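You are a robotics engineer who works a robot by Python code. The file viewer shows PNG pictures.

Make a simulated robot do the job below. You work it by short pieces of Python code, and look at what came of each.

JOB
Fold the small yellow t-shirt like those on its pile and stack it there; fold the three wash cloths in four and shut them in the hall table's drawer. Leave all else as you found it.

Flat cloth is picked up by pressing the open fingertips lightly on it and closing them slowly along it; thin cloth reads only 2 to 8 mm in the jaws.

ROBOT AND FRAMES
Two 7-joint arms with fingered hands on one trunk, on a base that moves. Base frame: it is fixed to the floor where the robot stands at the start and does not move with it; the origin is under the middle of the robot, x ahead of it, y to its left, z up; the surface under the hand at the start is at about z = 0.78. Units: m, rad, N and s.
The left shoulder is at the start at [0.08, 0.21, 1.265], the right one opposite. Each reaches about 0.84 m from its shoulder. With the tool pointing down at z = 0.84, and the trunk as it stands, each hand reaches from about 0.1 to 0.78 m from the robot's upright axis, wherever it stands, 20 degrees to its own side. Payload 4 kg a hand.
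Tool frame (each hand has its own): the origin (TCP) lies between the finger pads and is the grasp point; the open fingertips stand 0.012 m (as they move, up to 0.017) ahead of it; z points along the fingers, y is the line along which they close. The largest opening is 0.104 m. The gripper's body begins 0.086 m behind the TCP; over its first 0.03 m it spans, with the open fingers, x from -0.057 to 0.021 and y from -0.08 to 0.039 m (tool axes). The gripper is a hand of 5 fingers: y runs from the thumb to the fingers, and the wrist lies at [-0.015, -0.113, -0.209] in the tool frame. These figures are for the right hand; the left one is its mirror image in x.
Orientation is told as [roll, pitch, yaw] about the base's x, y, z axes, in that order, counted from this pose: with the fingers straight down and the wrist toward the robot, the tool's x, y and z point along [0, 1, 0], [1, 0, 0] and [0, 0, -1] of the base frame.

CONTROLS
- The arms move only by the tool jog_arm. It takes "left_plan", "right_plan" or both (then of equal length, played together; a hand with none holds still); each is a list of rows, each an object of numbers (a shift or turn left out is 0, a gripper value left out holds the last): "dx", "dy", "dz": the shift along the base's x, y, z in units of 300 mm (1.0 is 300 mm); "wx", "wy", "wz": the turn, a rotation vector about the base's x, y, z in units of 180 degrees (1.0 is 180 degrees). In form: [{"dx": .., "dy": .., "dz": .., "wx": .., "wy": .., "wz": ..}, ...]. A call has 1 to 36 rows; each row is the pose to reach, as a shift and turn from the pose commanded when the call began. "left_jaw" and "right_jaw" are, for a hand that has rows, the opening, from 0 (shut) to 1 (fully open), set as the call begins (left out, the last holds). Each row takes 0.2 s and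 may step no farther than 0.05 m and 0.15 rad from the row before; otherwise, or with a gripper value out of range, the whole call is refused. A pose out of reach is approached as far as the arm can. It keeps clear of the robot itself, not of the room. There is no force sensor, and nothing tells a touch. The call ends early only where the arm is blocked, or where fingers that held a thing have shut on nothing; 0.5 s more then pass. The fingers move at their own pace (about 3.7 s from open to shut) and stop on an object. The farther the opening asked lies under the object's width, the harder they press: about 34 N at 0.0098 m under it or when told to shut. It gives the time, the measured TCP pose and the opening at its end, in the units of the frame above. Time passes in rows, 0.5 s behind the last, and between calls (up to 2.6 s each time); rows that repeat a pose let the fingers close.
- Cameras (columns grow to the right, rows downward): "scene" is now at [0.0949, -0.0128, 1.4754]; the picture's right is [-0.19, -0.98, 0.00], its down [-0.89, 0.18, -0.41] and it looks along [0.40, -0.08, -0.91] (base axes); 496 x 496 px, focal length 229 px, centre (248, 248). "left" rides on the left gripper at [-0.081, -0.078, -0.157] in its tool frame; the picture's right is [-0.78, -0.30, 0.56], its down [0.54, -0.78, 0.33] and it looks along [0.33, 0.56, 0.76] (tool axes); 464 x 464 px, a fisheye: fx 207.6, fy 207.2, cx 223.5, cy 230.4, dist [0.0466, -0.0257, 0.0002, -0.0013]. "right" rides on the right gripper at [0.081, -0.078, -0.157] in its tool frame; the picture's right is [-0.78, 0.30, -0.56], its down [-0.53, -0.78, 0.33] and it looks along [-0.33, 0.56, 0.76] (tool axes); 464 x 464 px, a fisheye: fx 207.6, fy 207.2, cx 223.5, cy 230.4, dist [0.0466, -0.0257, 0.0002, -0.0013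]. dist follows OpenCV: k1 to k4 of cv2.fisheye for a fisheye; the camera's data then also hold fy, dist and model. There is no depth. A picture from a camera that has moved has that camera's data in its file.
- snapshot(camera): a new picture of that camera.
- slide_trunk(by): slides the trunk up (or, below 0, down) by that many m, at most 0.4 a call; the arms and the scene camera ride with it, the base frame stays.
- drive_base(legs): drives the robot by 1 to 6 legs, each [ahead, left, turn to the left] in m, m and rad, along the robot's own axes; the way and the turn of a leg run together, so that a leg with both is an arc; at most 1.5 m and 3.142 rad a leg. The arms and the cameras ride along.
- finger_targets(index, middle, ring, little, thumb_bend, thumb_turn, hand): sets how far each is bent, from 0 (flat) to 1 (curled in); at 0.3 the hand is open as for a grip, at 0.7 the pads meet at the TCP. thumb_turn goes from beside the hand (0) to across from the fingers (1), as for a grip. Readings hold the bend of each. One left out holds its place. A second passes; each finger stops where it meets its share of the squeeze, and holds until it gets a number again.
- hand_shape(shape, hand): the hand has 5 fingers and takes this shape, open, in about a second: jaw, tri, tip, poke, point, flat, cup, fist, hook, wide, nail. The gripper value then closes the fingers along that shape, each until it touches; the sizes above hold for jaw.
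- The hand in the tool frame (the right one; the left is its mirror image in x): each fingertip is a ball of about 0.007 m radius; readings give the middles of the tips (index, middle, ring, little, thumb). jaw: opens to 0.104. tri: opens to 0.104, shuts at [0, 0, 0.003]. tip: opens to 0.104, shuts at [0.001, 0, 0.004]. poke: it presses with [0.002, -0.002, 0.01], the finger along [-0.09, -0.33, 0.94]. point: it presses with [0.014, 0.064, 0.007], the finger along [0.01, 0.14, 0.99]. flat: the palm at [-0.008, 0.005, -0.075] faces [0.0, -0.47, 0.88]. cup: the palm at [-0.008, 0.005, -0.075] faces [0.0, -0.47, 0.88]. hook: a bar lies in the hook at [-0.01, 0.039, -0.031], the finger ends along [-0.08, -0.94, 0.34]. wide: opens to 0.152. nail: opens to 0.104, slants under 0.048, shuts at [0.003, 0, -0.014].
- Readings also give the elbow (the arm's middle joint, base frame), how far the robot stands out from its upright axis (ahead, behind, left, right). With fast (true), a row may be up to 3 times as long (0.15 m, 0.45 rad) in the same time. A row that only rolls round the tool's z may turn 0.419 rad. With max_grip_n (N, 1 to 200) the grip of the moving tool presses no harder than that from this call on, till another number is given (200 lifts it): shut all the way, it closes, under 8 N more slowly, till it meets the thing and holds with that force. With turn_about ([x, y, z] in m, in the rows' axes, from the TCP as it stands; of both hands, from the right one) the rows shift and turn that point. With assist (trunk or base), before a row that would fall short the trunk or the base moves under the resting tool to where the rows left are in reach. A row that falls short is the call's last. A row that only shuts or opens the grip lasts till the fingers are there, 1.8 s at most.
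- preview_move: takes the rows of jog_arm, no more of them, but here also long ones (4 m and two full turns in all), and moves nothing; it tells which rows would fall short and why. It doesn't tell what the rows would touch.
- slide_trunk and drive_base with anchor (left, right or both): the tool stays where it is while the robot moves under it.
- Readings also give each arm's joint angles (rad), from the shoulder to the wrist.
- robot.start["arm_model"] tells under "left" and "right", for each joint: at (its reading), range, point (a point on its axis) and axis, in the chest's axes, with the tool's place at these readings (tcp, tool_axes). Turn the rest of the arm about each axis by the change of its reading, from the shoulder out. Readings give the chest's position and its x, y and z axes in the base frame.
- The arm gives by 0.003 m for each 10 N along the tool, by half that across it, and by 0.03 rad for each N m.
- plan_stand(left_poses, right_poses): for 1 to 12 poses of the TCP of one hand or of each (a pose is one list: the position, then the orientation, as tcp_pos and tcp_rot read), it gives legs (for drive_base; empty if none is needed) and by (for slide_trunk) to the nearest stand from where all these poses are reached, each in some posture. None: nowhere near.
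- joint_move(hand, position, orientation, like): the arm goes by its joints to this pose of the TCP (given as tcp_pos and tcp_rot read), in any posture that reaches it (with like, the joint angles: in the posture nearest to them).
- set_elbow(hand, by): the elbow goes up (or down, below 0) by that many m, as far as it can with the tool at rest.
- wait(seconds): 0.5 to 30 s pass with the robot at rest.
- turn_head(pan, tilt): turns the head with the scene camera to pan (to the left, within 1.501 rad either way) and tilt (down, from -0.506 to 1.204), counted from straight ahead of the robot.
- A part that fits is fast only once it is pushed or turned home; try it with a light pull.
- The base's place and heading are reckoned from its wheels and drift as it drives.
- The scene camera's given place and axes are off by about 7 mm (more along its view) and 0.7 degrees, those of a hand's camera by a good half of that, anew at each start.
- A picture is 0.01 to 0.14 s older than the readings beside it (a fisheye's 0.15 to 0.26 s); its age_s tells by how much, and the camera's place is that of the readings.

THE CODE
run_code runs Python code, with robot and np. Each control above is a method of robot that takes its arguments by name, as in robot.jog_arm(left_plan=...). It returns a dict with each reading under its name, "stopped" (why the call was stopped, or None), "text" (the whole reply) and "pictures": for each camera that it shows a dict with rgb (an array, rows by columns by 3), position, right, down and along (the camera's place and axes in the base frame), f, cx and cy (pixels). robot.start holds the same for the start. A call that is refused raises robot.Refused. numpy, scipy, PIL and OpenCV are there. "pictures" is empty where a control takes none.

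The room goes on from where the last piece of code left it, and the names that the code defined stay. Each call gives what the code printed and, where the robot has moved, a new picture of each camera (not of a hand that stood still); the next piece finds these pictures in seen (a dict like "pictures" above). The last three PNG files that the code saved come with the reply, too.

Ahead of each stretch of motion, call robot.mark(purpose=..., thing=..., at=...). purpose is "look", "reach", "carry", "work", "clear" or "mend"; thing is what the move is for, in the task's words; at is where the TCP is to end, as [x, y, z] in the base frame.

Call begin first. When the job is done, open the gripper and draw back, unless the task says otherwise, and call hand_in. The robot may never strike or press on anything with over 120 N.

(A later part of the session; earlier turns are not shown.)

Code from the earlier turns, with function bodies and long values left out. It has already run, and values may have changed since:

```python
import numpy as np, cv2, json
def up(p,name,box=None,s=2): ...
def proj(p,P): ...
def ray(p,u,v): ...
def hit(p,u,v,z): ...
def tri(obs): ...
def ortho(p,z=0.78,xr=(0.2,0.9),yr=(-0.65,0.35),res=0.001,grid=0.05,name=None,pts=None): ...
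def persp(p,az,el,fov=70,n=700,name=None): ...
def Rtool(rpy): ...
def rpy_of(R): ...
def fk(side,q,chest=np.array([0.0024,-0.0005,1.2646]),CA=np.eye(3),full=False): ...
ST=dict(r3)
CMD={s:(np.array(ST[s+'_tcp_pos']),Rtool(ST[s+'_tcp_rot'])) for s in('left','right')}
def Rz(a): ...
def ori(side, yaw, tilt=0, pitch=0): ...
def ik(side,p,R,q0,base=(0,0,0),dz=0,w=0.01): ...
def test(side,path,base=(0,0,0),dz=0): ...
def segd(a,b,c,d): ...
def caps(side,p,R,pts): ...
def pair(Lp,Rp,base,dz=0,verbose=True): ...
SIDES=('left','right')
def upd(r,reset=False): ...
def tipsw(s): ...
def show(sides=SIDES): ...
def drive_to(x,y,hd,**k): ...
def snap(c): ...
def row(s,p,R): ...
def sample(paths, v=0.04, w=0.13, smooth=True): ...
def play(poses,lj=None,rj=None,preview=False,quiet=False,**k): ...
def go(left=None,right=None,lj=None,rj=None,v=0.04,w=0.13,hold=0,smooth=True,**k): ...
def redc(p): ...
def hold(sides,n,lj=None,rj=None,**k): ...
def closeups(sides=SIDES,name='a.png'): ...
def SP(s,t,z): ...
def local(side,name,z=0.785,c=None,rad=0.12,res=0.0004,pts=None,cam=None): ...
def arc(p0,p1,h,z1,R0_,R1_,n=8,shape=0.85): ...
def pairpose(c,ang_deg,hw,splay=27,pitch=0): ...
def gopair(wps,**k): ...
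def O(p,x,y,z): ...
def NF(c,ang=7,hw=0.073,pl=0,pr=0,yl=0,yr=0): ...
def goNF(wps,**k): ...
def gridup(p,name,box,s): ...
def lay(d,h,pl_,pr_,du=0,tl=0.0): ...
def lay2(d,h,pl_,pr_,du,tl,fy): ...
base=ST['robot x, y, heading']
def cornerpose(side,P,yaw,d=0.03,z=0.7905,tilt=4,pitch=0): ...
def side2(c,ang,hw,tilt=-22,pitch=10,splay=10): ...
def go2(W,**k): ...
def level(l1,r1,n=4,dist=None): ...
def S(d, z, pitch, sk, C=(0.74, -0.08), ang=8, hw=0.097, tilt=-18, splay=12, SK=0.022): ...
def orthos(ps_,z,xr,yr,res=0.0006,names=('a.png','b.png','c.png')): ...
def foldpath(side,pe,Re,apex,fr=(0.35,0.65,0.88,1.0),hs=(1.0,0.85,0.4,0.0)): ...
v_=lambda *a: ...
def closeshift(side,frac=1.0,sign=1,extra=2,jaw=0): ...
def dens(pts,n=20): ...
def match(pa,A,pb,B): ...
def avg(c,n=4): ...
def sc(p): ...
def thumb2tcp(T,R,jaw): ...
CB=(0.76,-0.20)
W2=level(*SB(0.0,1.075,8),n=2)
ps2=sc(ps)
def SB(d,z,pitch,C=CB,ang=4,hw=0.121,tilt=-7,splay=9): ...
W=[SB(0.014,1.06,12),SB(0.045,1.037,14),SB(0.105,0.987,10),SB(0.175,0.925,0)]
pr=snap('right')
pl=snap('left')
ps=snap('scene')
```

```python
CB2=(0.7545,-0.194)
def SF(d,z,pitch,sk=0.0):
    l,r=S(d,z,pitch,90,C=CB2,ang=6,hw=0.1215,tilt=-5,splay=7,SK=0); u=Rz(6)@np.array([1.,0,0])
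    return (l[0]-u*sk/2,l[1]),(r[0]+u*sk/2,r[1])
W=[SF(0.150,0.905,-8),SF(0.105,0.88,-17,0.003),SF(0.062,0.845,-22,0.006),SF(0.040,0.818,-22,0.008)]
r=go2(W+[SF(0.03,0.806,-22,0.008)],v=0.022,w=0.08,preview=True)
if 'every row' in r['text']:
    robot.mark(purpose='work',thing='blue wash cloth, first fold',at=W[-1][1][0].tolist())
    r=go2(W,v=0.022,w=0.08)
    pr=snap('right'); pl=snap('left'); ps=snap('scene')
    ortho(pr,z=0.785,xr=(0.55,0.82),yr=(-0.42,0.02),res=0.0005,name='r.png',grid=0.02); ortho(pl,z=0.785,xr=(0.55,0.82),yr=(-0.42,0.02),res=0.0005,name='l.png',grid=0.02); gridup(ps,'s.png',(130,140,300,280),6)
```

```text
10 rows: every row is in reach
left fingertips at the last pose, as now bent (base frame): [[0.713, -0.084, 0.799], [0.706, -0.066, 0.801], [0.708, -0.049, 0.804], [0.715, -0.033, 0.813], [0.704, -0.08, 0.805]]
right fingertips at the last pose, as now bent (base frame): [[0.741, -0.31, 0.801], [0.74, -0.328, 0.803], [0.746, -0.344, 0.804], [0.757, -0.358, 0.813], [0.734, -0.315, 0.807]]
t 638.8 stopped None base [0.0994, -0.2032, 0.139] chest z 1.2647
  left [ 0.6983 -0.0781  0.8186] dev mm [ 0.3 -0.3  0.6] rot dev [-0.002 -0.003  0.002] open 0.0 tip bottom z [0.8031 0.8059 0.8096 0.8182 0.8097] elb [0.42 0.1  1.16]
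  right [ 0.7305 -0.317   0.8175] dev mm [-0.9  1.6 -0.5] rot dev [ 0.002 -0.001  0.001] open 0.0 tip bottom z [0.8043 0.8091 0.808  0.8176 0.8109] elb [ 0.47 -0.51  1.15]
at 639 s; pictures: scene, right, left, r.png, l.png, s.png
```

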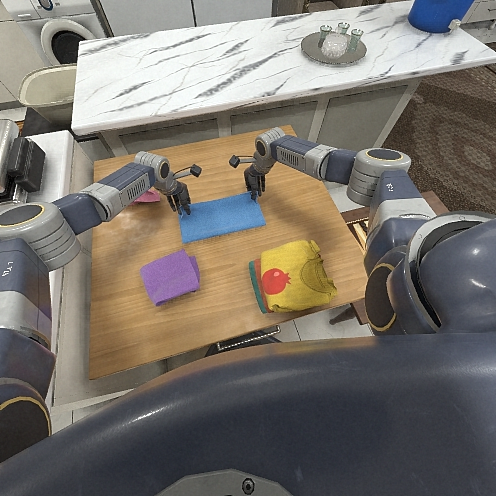

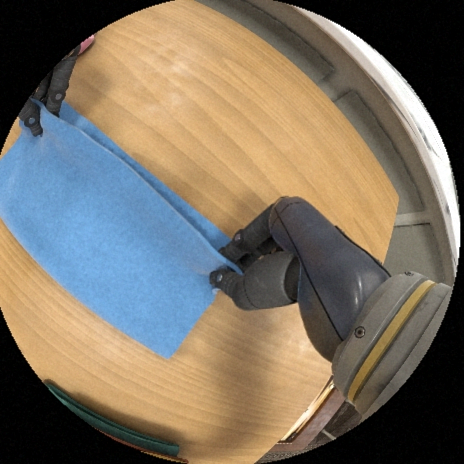

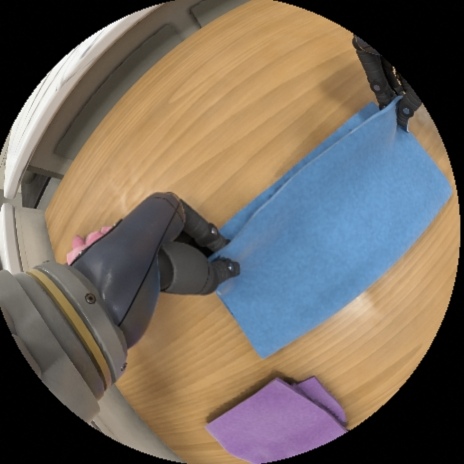

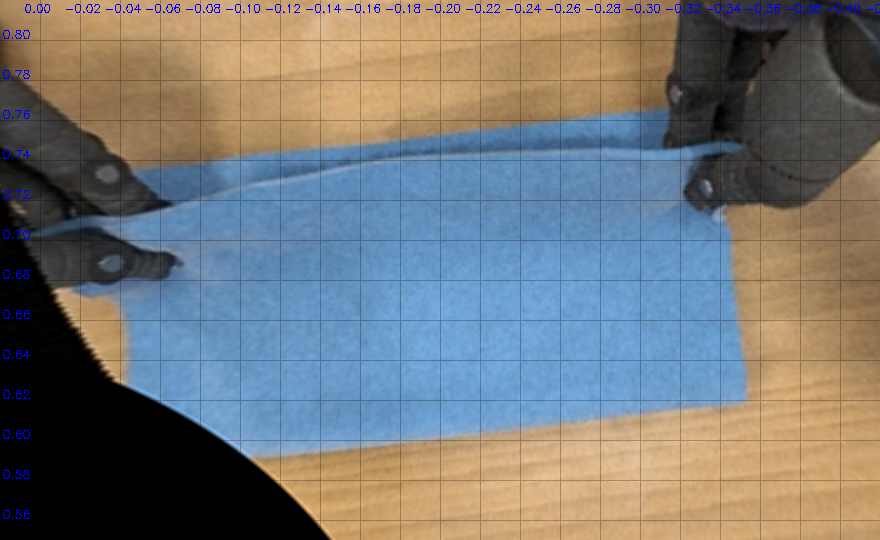

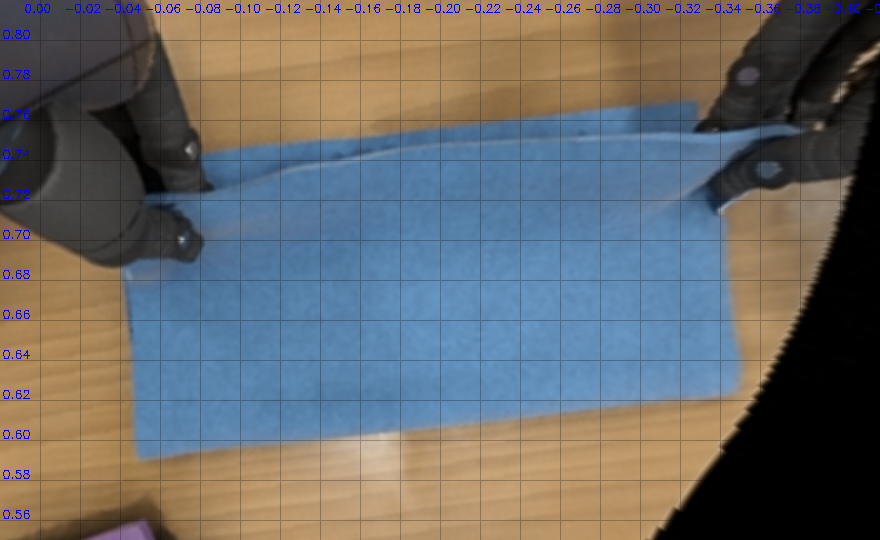

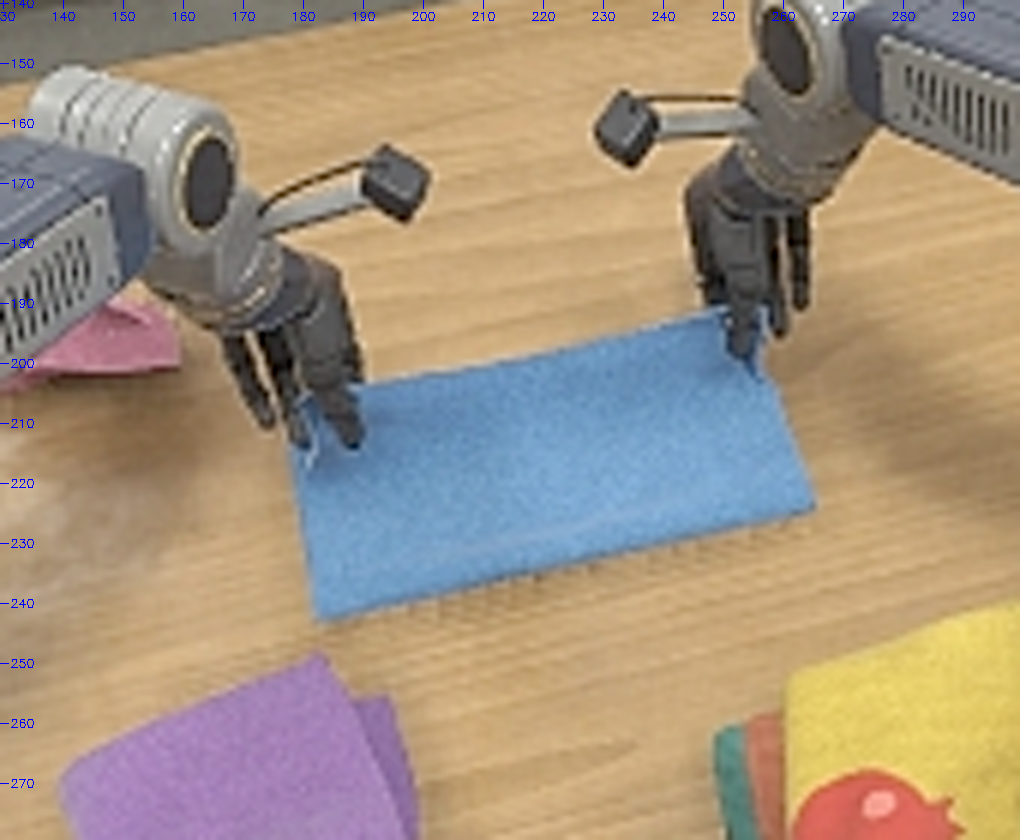

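```python
robot.mark(purpose='work',thing='blue wash cloth, first fold',at=SF(0.036,0.812,-18,0.008)[1][0].tolist())
go2([SF(0.036,0.812,-18,0.008)],v=0.01,quiet=True)
robot.mark(purpose='clear',thing='blue wash cloth',at=[0.62,-0.40,0.98])
hold(SIDES,2,0.48,0.48)
a=SF(0.032,0.85,-15,0.008)
W=[a,((v_(0.68,-0.09,0.91),ori('left',-35,0,-3)),(v_(0.69,-0.36,0.92),ori('right',20,-5,0))),
     ((v_(0.67,-0.13,0.93),ori('left',-80,0,0)),(v_(0.62,-0.42,0.98),ori('right',25,-10,10)))]
pair([w[0] for w in W],[w[1] for w in W],base)
r=go2(W,v=[0.02,0.04,0.04],preview=True)
if 'every row' in r['text']: go2(W,v=[0.02,0.04,0.04])
pr=snap('right'); pl=snap('left'); ps=snap('scene')
ortho(pr,z=0.79,xr=(0.55,0.82),yr=(-0.42,0.02),res=0.0005,name='r.png',grid=0.02); ortho(pl,z=0.79,xr=(0.55,0.82),yr=(-0.42,0.02),res=0.0005,name='l.png',grid=0.02); gridup(ps,'s.png',(130,140,300,280),6)
```

```text
t 641.0 stopped None base [0.0994, -0.2032, 0.139] chest z 1.2651
  left [ 0.7026 -0.0776  0.8131] dev mm [ 0.6 -0.3  1.1] rot dev [-0.002  0.005 -0.005] open 0.0499 tip bottom z [0.7924 0.7908 0.7921 0.8032 0.8131] elb [0.42 0.1  1.16]
  right [ 0.735  -0.3172  0.8118] dev mm [-0.4  1.  -0.2] rot dev [0.001 0.004 0.006] open 0.0506 tip bottom z [0.7917 0.7893 0.7928 0.801  0.8126] elb [ 0.46 -0.52  1.15]
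  gap 0.071 | l e0.000 a0.00 ext0.51 q6 -0.85 elb[0.43 0.14 1.18] | r e0.000 a0.00 ext0.55 q6 -0.88 elb[ 0.44 -0.51  1.16]
  gap 0.158 | l e0.000 a0.00 ext0.45 q6 -0.70 elb[0.41 0.19 1.21] | r e0.000 a0.00 ext0.44 q6 -0.78 elb[ 0.37 -0.62  1.17]
  gap 0.216 | l e0.000 a0.00 ext0.50 q6 -1.08 elb[0.42 0.15 1.16] | r e0.000 a0.00 ext0.36 q6 -0.71 elb[ 0.25 -0.69  1.16]
13 rows: every row is in reach
left fingertips at the last pose, as now bent (base frame): [[0.67, -0.163, 0.927], [0.686, -0.16, 0.927], [0.703, -0.157, 0.93], [0.717, -0.157, 0.943], [0.664, -0.098, 0.928]]
right fingertips at the last pose, as now bent (base frame): [[0.646, -0.4, 0.983], [0.654, -0.415, 0.98], [0.66, -0.431, 0.981], [0.668, -0.446, 0.991], [0.59, -0.431, 0.972]]
t 644.2 stopped None base [0.0994, -0.2032, 0.139] chest z 1.2644
  left [ 0.6702 -0.1304  0.9305] dev mm [ 0.2 -0.4  0.5] rot dev [-0.006  0.003 -0.002] open 0.0497 tip bottom z [0.9191 0.919  0.9221 0.9357 0.9199] elb [0.41 0.14 1.18]
  right [ 0.6192 -0.419   0.9801] dev mm [-0.8  1.   0.1] rot dev [-0.001 -0.002  0.001] open 0.0506 tip bottom z [0.9759 0.9727 0.9744 0.983  0.9648] elb [ 0.25 -0.69  1.2 ]
at 644 s; pictures: scene, right, left, r.png, l.png, s.png
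```

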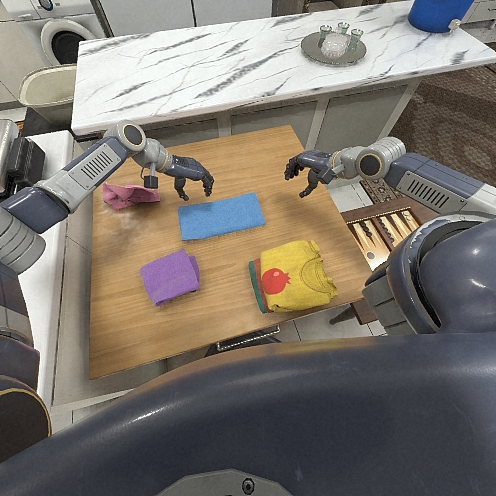

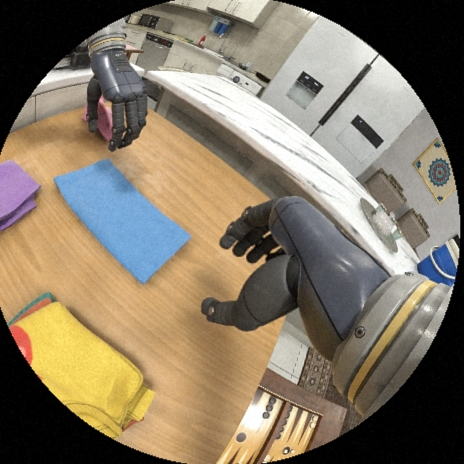

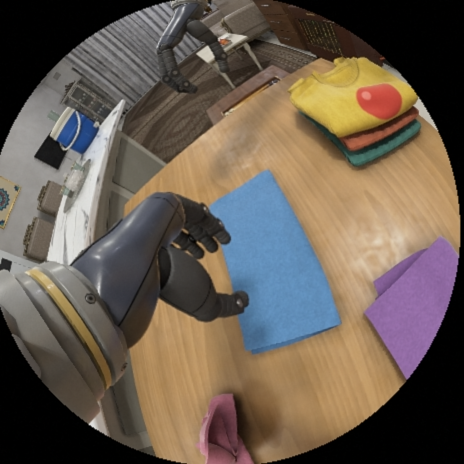

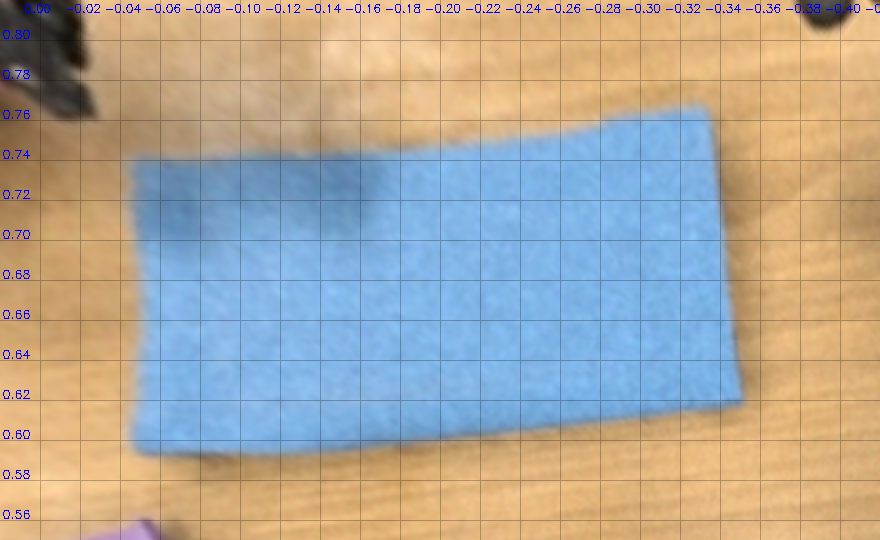

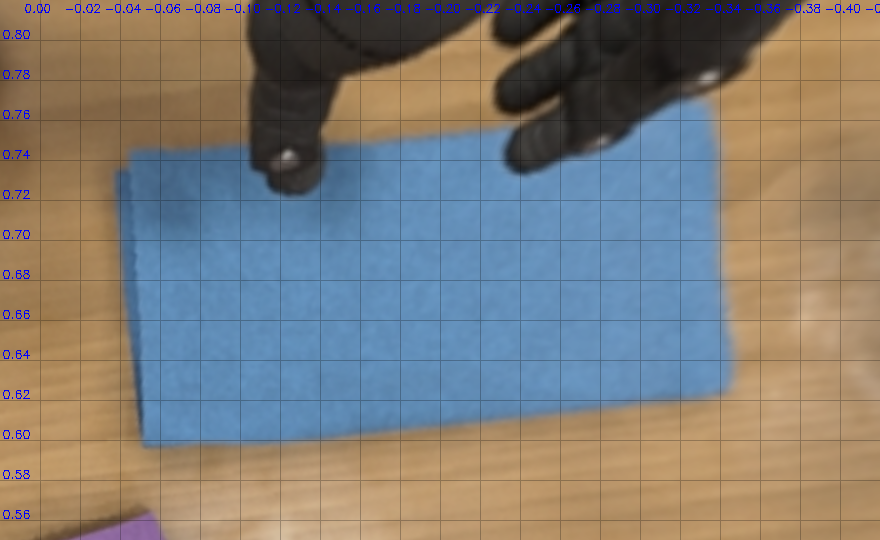

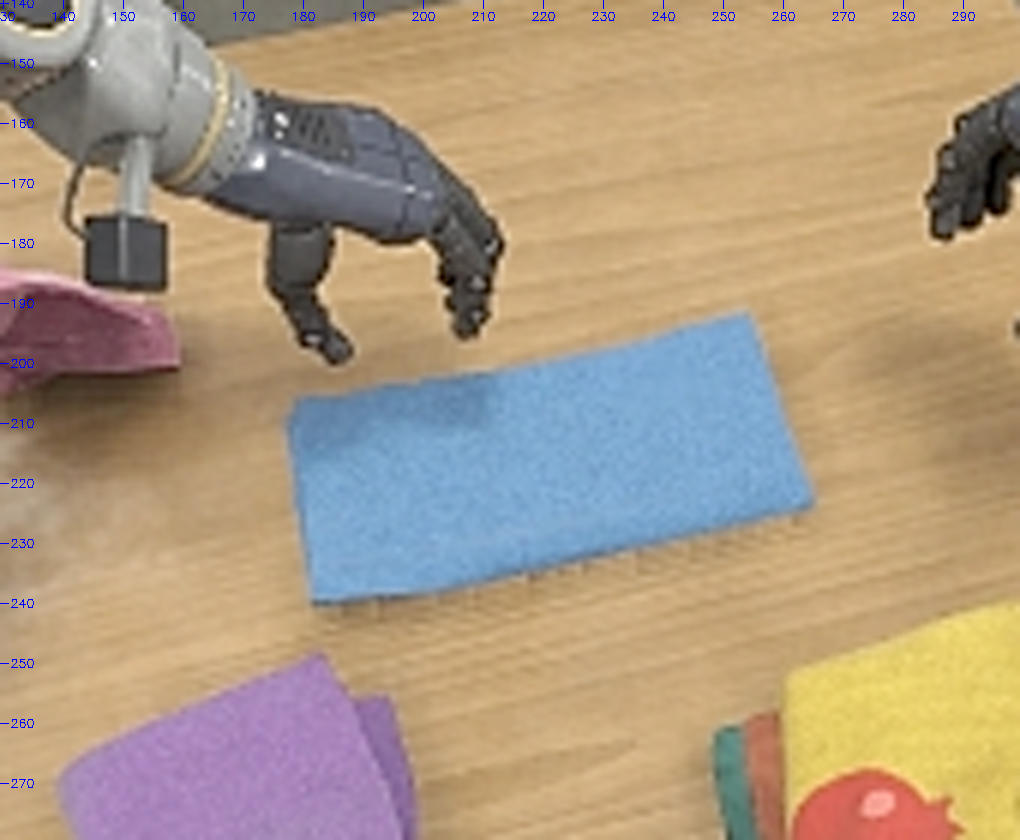

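```python
cB=np.array([0.680,-0.194]); Rp=ori('left',-85,3,0)
def LP(x,y,z,pitch,yaw=-84,tilt=0): return (v_(x,y,z),ori('left',yaw,tilt,pitch))
Wp=[(v_(*cB,0.84),Rp),(v_(*cB,0.7945),Rp)]
Wc=[LP(0.68,-0.194,0.87,0),LP(0.62,-0.19,0.95,0),LP(0.45,-0.185,0.96,0),LP(0.345,-0.19,0.94,8),LP(0.341,-0.15,0.895,18),LP(0.334,-0.09,0.85,25),LP(0.327,-0.025,0.82,28)]
go(left=Wp+Wc,preview=True)
pair(Wc,[CMD['right']]*len(Wc),base)
ortho(ps,z=0.785,xr=(0.2,0.62),yr=(-0.35,0.25),res=0.0007,name='s.png',grid=0.05)
```

```text
21 rows: every row is in reach
left fingertips at the last pose, as now bent (base frame): [[0.324, -0.056, 0.832], [0.341, -0.054, 0.832], [0.358, -0.051, 0.835], [0.371, -0.046, 0.848], [0.324, 0.003, 0.803]]
  gap 0.174 | l e0.000 a0.00 ext0.55 q6 -0.99 elb[0.44 0.09 1.15] | r e0.000 a0.00 ext0.36 q6 -0.61 elb[ 0.26 -0.69  1.19]
  gap 0.148 | l e0.000 a0.00 ext0.47 q6 -0.99 elb[0.43 0.15 1.18] | r e0.000 a0.00 ext0.36 q6 -0.61 elb[ 0.26 -0.69  1.19]
  gap 0.191 | l e0.000 a0.00 ext0.30 q6 -0.91 elb[0.37 0.22 1.17] | r e0.000 a0.00 ext0.36 q6 -0.61 elb[ 0.26 -0.69  1.19]
  gap 0.234 | l e0.000 a0.00 ext0.22 q6 -0.76 elb[0.29 0.25 1.13] | r e0.000 a0.00 ext0.36 q6 -0.61 elb[ 0.26 -0.69  1.19]
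  gap 0.292 | l e0.000 a0.00 ext0.26 q6 -0.55 elb[0.19 0.27 1.13] | r e0.000 a0.00 ext0.36 q6 -0.61 elb[ 0.26 -0.69  1.19]
  gap 0.300 | l e0.000 a0.00 ext0.33 q6 -0.81 elb[0.1  0.26 1.11] | r e0.000 a0.00 ext0.36 q6 -0.61 elb[ 0.26 -0.69  1.19]
  gap 0.300 | l e0.000 a0.00 ext0.38 q6 -0.97 elb[0.1  0.27 1.13] | r e0.000 a0.00 ext0.36 q6 -0.61 elb[ 0.26 -0.69  1.19]
at 644 s; pictures: scene, s.png
```

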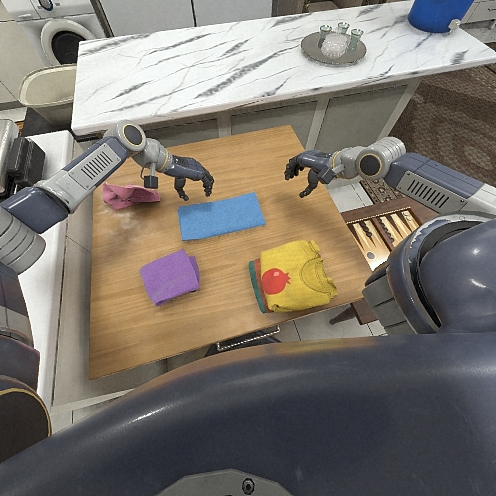

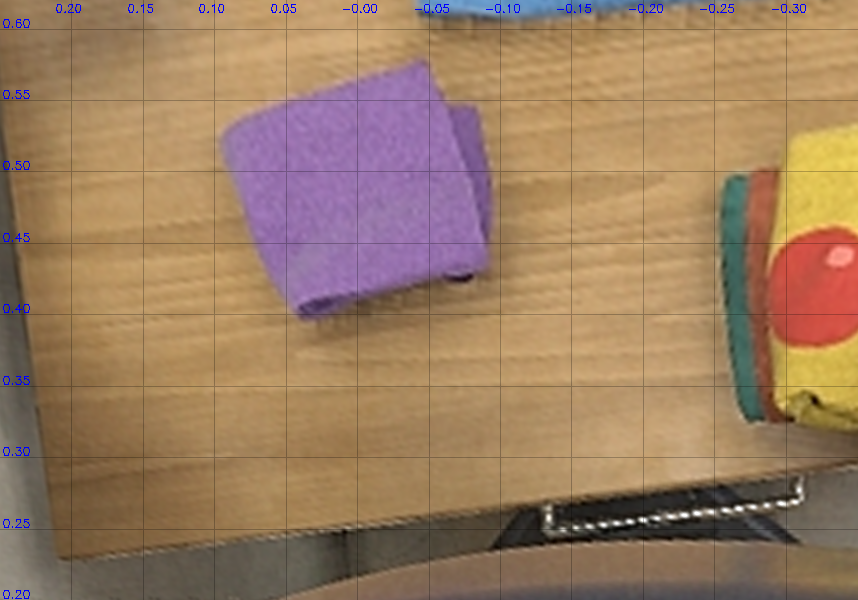

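```python
robot.mark(purpose='reach',thing='blue wash cloth, middle of the strip',at=[*cB.tolist(),0.7945])
go(left=[(v_(cB[0]-0.002,cB[1]+0.012,0.86),Rp),(v_(*cB,0.815),Rp),(v_(*cB,0.7945),Rp)],lj=0.58,v=[0.035,0.025,0.01])
hold(['left'],2,0,None)
print(ST['left_opening'],np.array(ST['left_fingertips']).round(4))
pr=snap('right'); pl=snap('left'); ps=snap('scene')
ortho(pr,z=0.79,xr=(0.55,0.82),yr=(-0.42,0.02),res=0.0005,name='r.png',grid=0.02); ortho(pl,z=0.79,xr=(0.55,0.82),yr=(-0.42,0.02),res=0.0005,name='l.png',grid=0.02); ortho(sc(ps),z=0.79,xr=(0.55,0.82),yr=(-0.42,0.02),res=0.0005,name='s.png',grid=0.02)
```

```text
t 646.0 stopped None base [0.0994, -0.2032, 0.139] chest z 1.2655
  left [ 0.6807 -0.1949  0.7973] dev mm [ 0.7 -0.9  2.8] rot dev [-0.005 -0.     0.002] open 0.0593 tip bottom z [0.7859 0.787  0.7918 0.8043 0.7872] elb [0.41 0.02 1.12]
t 649.3 stopped None base [0.0994, -0.2032, 0.139] chest z 1.2654
  left [ 0.6809 -0.195   0.7979] dev mm [ 0.9 -1.   3.4] rot dev [-0.003  0.     0.002] open 0.0 tip bottom z [0.7847 0.7866 0.7922 0.8049 0.7875] elb [0.42 0.02 1.12]
0.0 [[-0.0074  0.0046  0.0058]
 [ 0.0111  0.0041  0.0049]
 [ 0.0277 -0.0002  0.0001]
 [ 0.0419  0.0027 -0.0118]
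 [ 0.0003 -0.014   0.0034]]
at 649 s; pictures: scene, left, r.png, l.png, s.png
```

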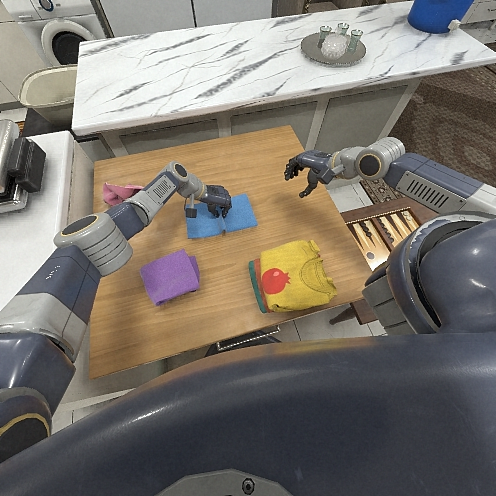

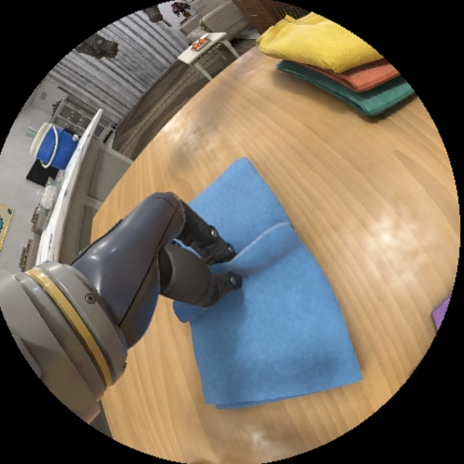

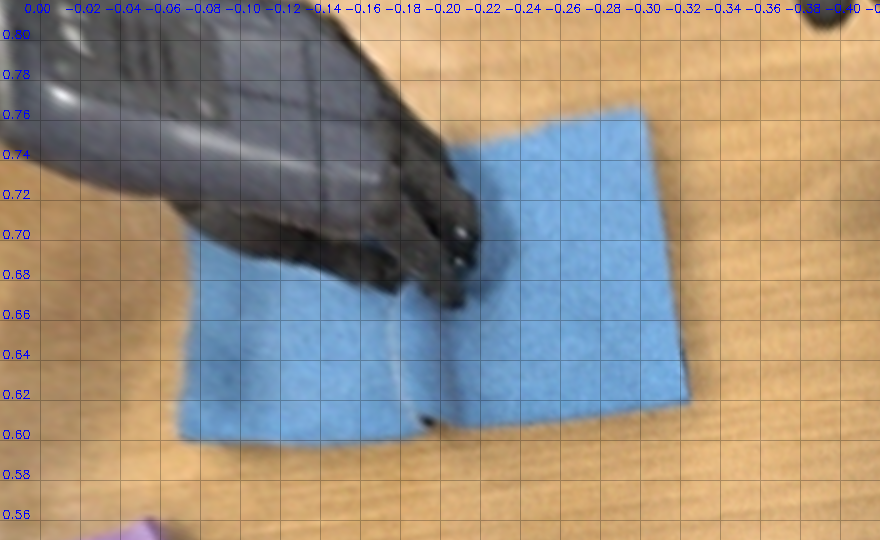

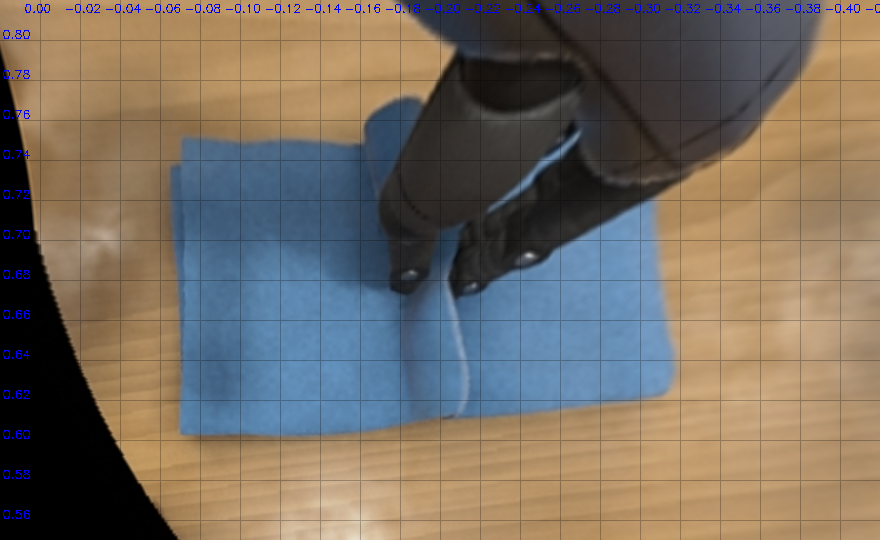

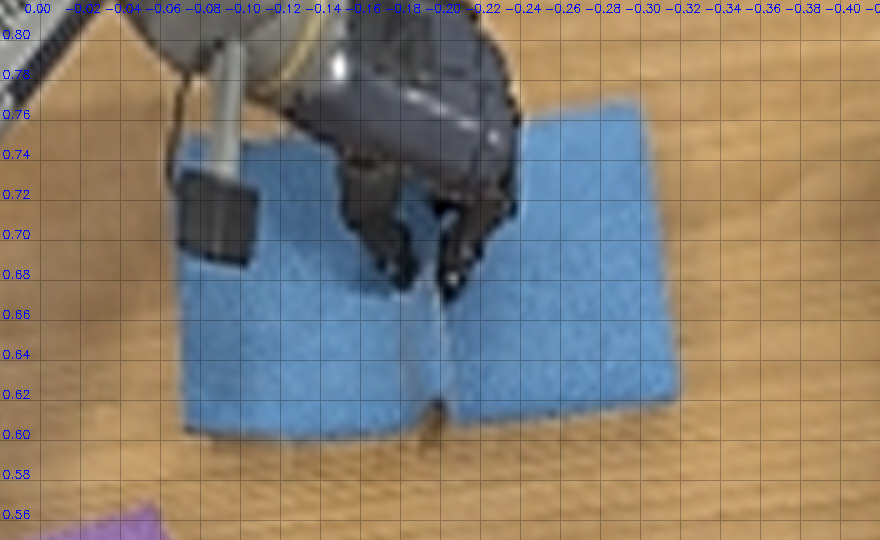

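```python
robot.mark(purpose='work',thing='blue wash cloth, second fold',at=[0.348,-0.19,0.95])
W=[LP(0.68,-0.194,0.84,0,-85,2),LP(0.675,-0.193,0.90,0,-85),LP(0.62,-0.19,0.96,0,-84),LP(0.45,-0.185,0.965,0,-83),LP(0.352,-0.185,0.955,3,-82)]
go(left=W,v=[0.015,0.025,0.03,0.035,0.025])
pr=snap('right'); pl=snap('left'); ps=snap('scene')
up(pr,'r.png',(0,100,240,340),4); up(pl,'l.png',(120,140,400,420),3); gridup(ps,'s.png',(150,220,300,360),6)
```

```text
t 653.2 stopped None base [0.0994, -0.2032, 0.139] chest z 1.2649
  left [ 0.3519 -0.185   0.9559] dev mm [-0.1  0.   0.9] rot dev [-0.     0.004  0.002] open 0.0 tip bottom z [0.9434 0.9443 0.9479 0.9607 0.9448] elb [0.33 0.24 1.18]
at 654 s; pictures: scene, left, r.png, l.png, s.png
```

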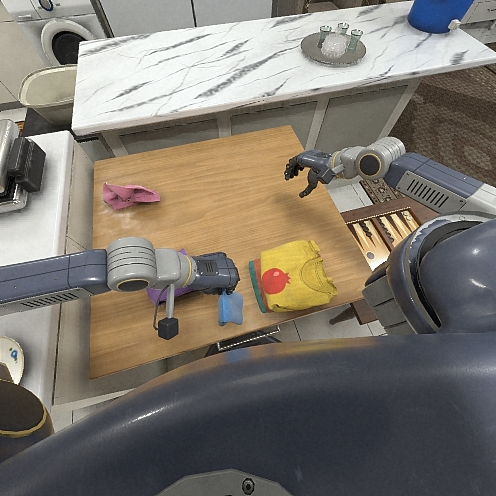

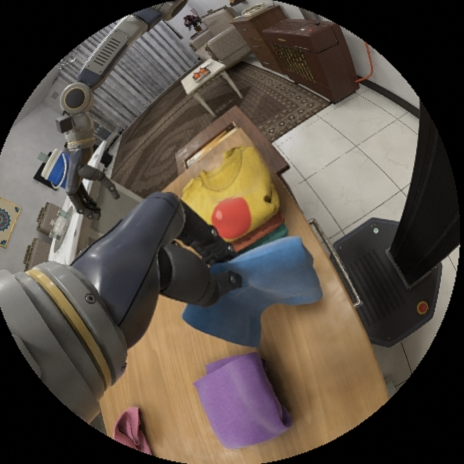

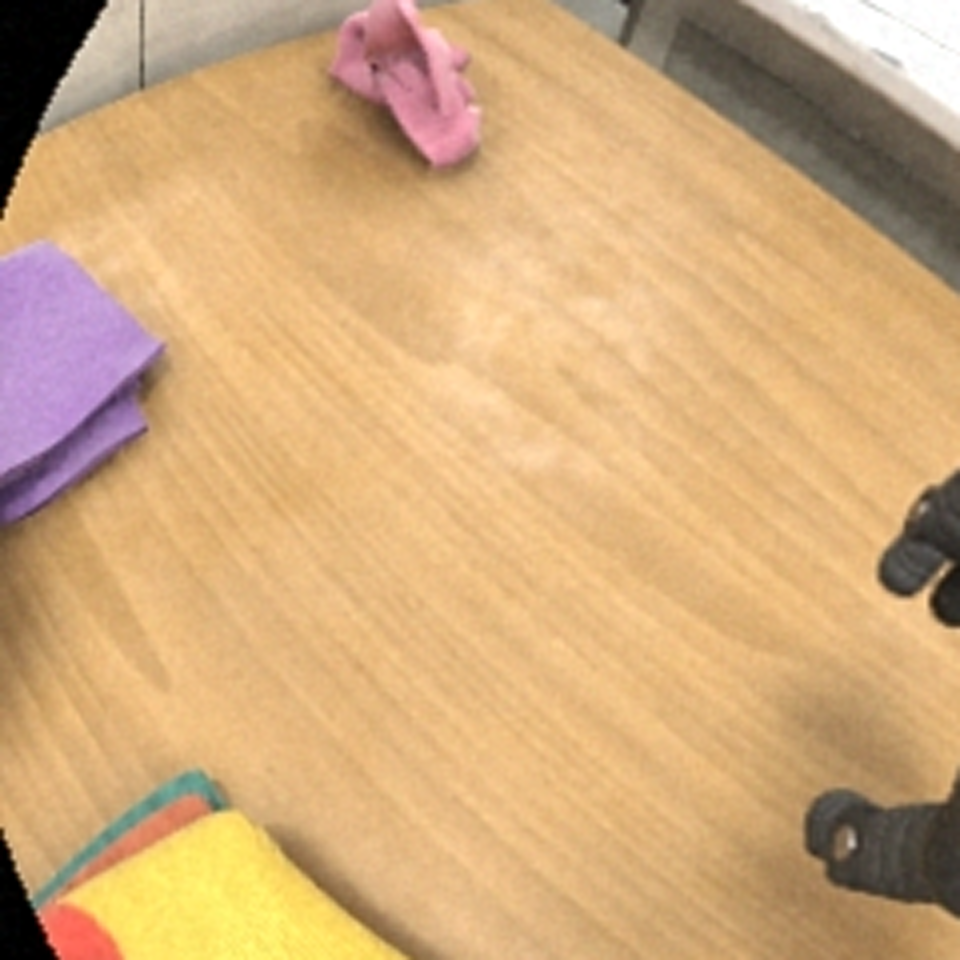

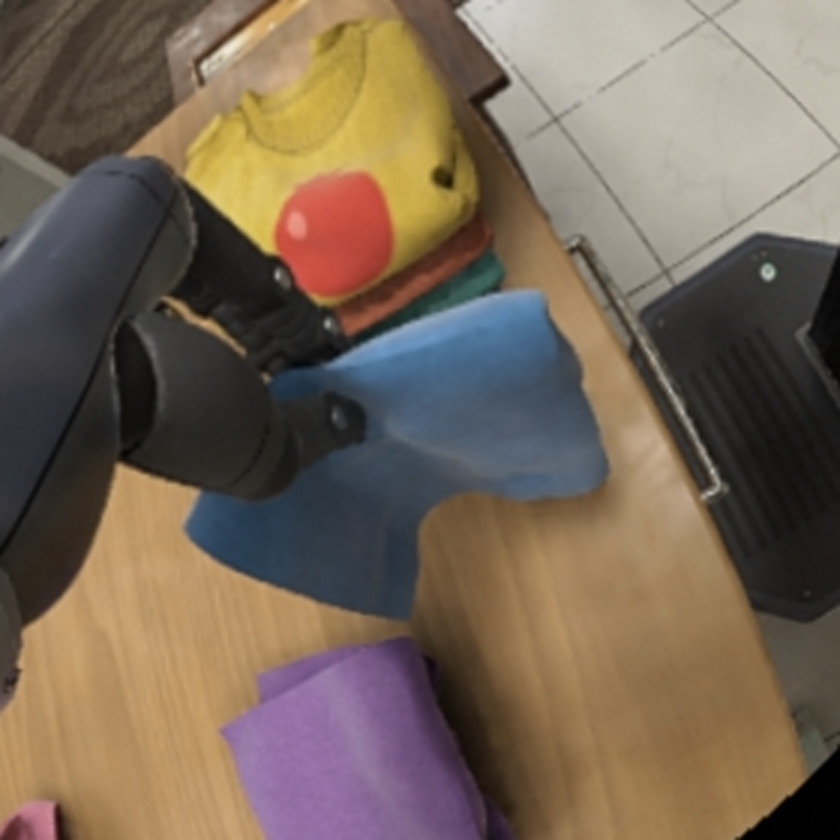

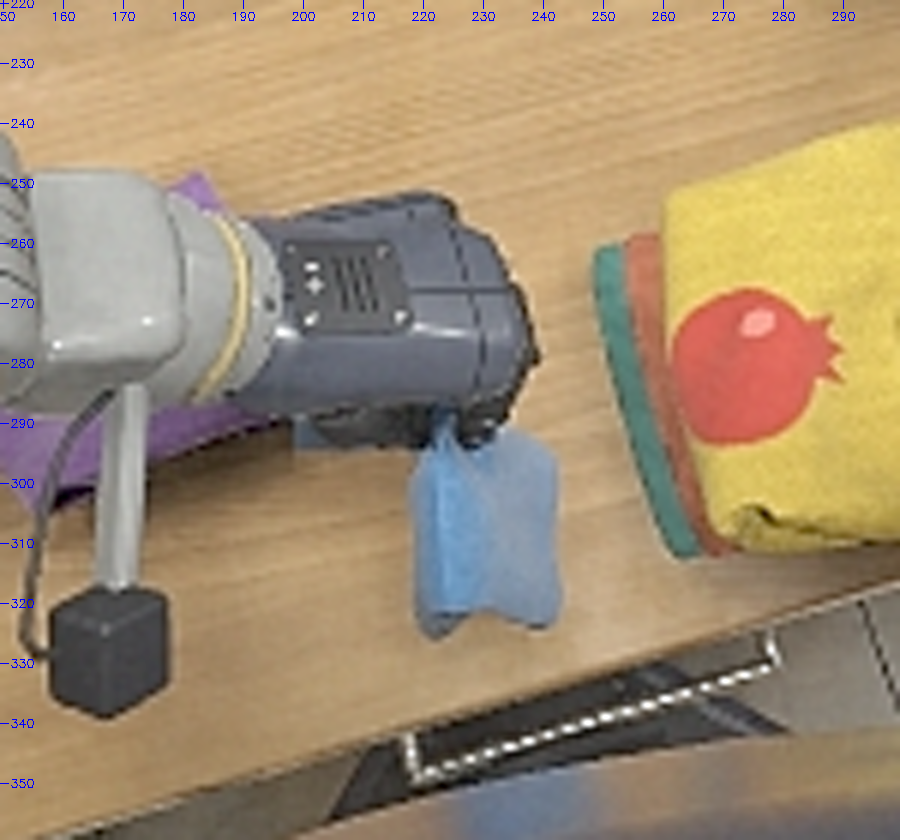

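```python
print('far corner',tri([(pl,257,346),(sc(ps),198.5,294)]),'near',tri([(pl,321,298),(sc(ps),222,326)]))
robot.mark(purpose='work',thing='blue wash cloth, second fold',at=CMD['left'][0].tolist())
r=robot.finger_targets(ring=0.42,little=0.42,hand='left'); upd(r)
print(r['left_bend'],np.array(r['left_fingertips']).round(4))
pl=snap('left'); ps=snap('scene')
gridup(pl,'l.png',(160,200,360,380),5); gridup(ps,'s.png',(180,260,280,350),8)
```

```text
far corner (array([ 0.37781233, -0.11171525,  0.87310368]), [0.001, 0.001]) near (array([ 0.3020961 , -0.15766116,  0.77119755]), [0.0012, 0.0012])
[0.68, 0.7, 0.45, 0.46, 0.67, 1.0] [[-0.0071  0.0061  0.0045]
 [ 0.0101  0.0039  0.0048]
 [ 0.027   0.0383  0.0011]
 [ 0.0424  0.041  -0.0117]
 [-0.0002 -0.0137  0.004 ]]
at 656 s; pictures: scene, left, l.png, s.png
```

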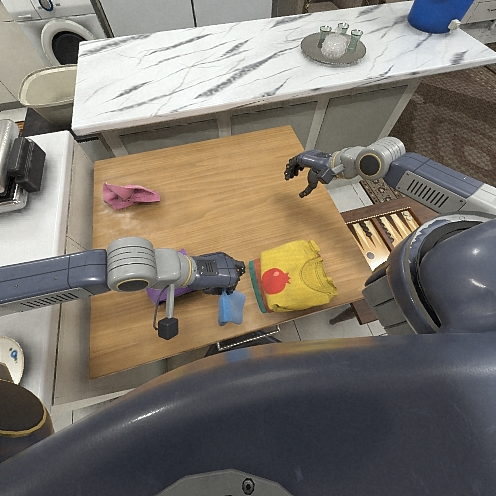

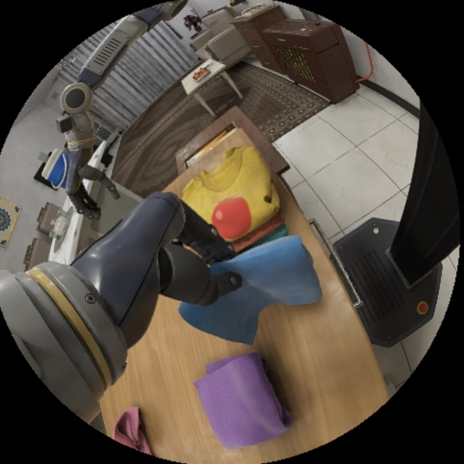

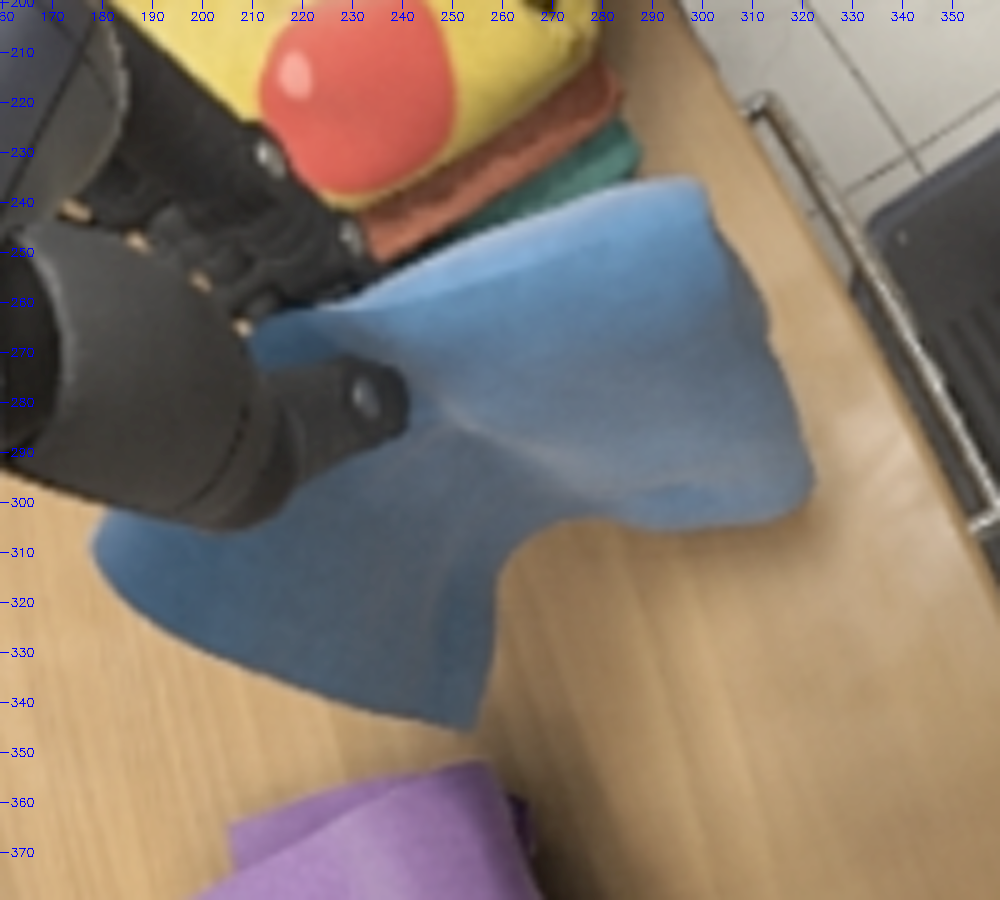

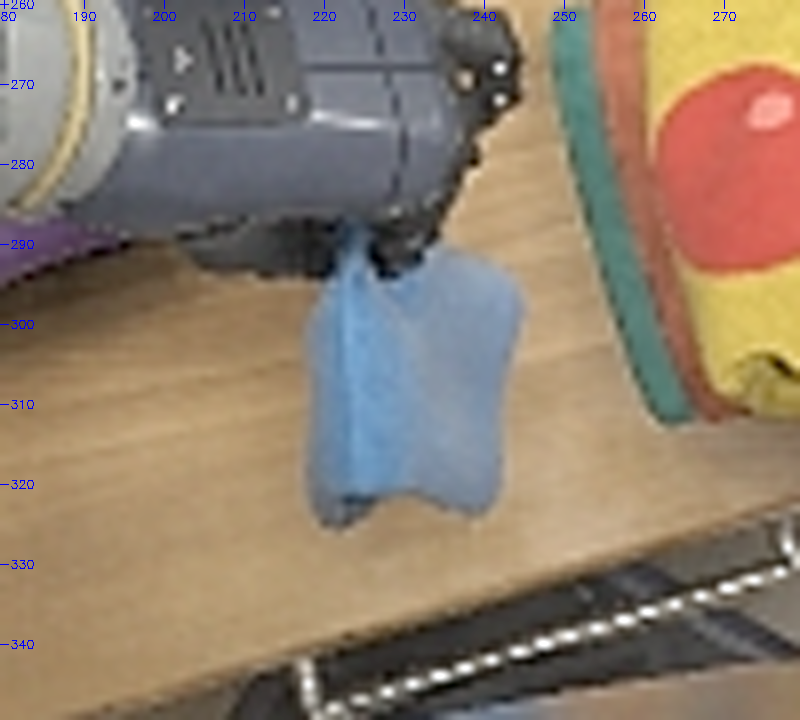

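```python
W=[LP(0.372,-0.197,0.935,8,-82),LP(0.365,-0.18,0.897,15,-82),LP(0.346,-0.145,0.866,24,-82),LP(0.333,-0.10,0.84,32,-82),LP(0.326,-0.048,0.823,38,-82)]
r=go(left=W,v=0.018,w=0.08,preview=True)
if 'every row' in r['text']:
    robot.mark(purpose='work',thing='blue wash cloth, second fold',at=W[-1][0].tolist())
    go(left=W,v=0.018,w=0.08)
    pl=snap('left'); ps=snap('scene')
    gridup(pl,'l.png',(160,170,360,380),5); gridup(ps,'s.png',(150,250,270,360),8); ortho(sc(ps),z=0.795,xr=(0.2,0.5),yr=(-0.3,0.1),res=0.0005,name='o.png',grid=0.02)
```

```text
13 rows: every row is in reach
left fingertips at the last pose, as now bent (base frame): [[0.32, -0.056, 0.823], [0.337, -0.053, 0.822], [0.359, -0.079, 0.85], [0.371, -0.069, 0.862], [0.325, -0.04, 0.813]]
t 660.3 stopped None base [0.0994, -0.2032, 0.139] chest z 1.2646
  left [ 0.3256 -0.0478  0.8237] dev mm [-0.4  0.2  0.7] rot dev [0.002 0.003 0.001] open 0.0046 tip bottom z [0.8167 0.8149 0.8424 0.8543 0.8072] elb [0.07 0.24 1.09]
at 660 s; pictures: scene, left, l.png, s.png, o.png
```

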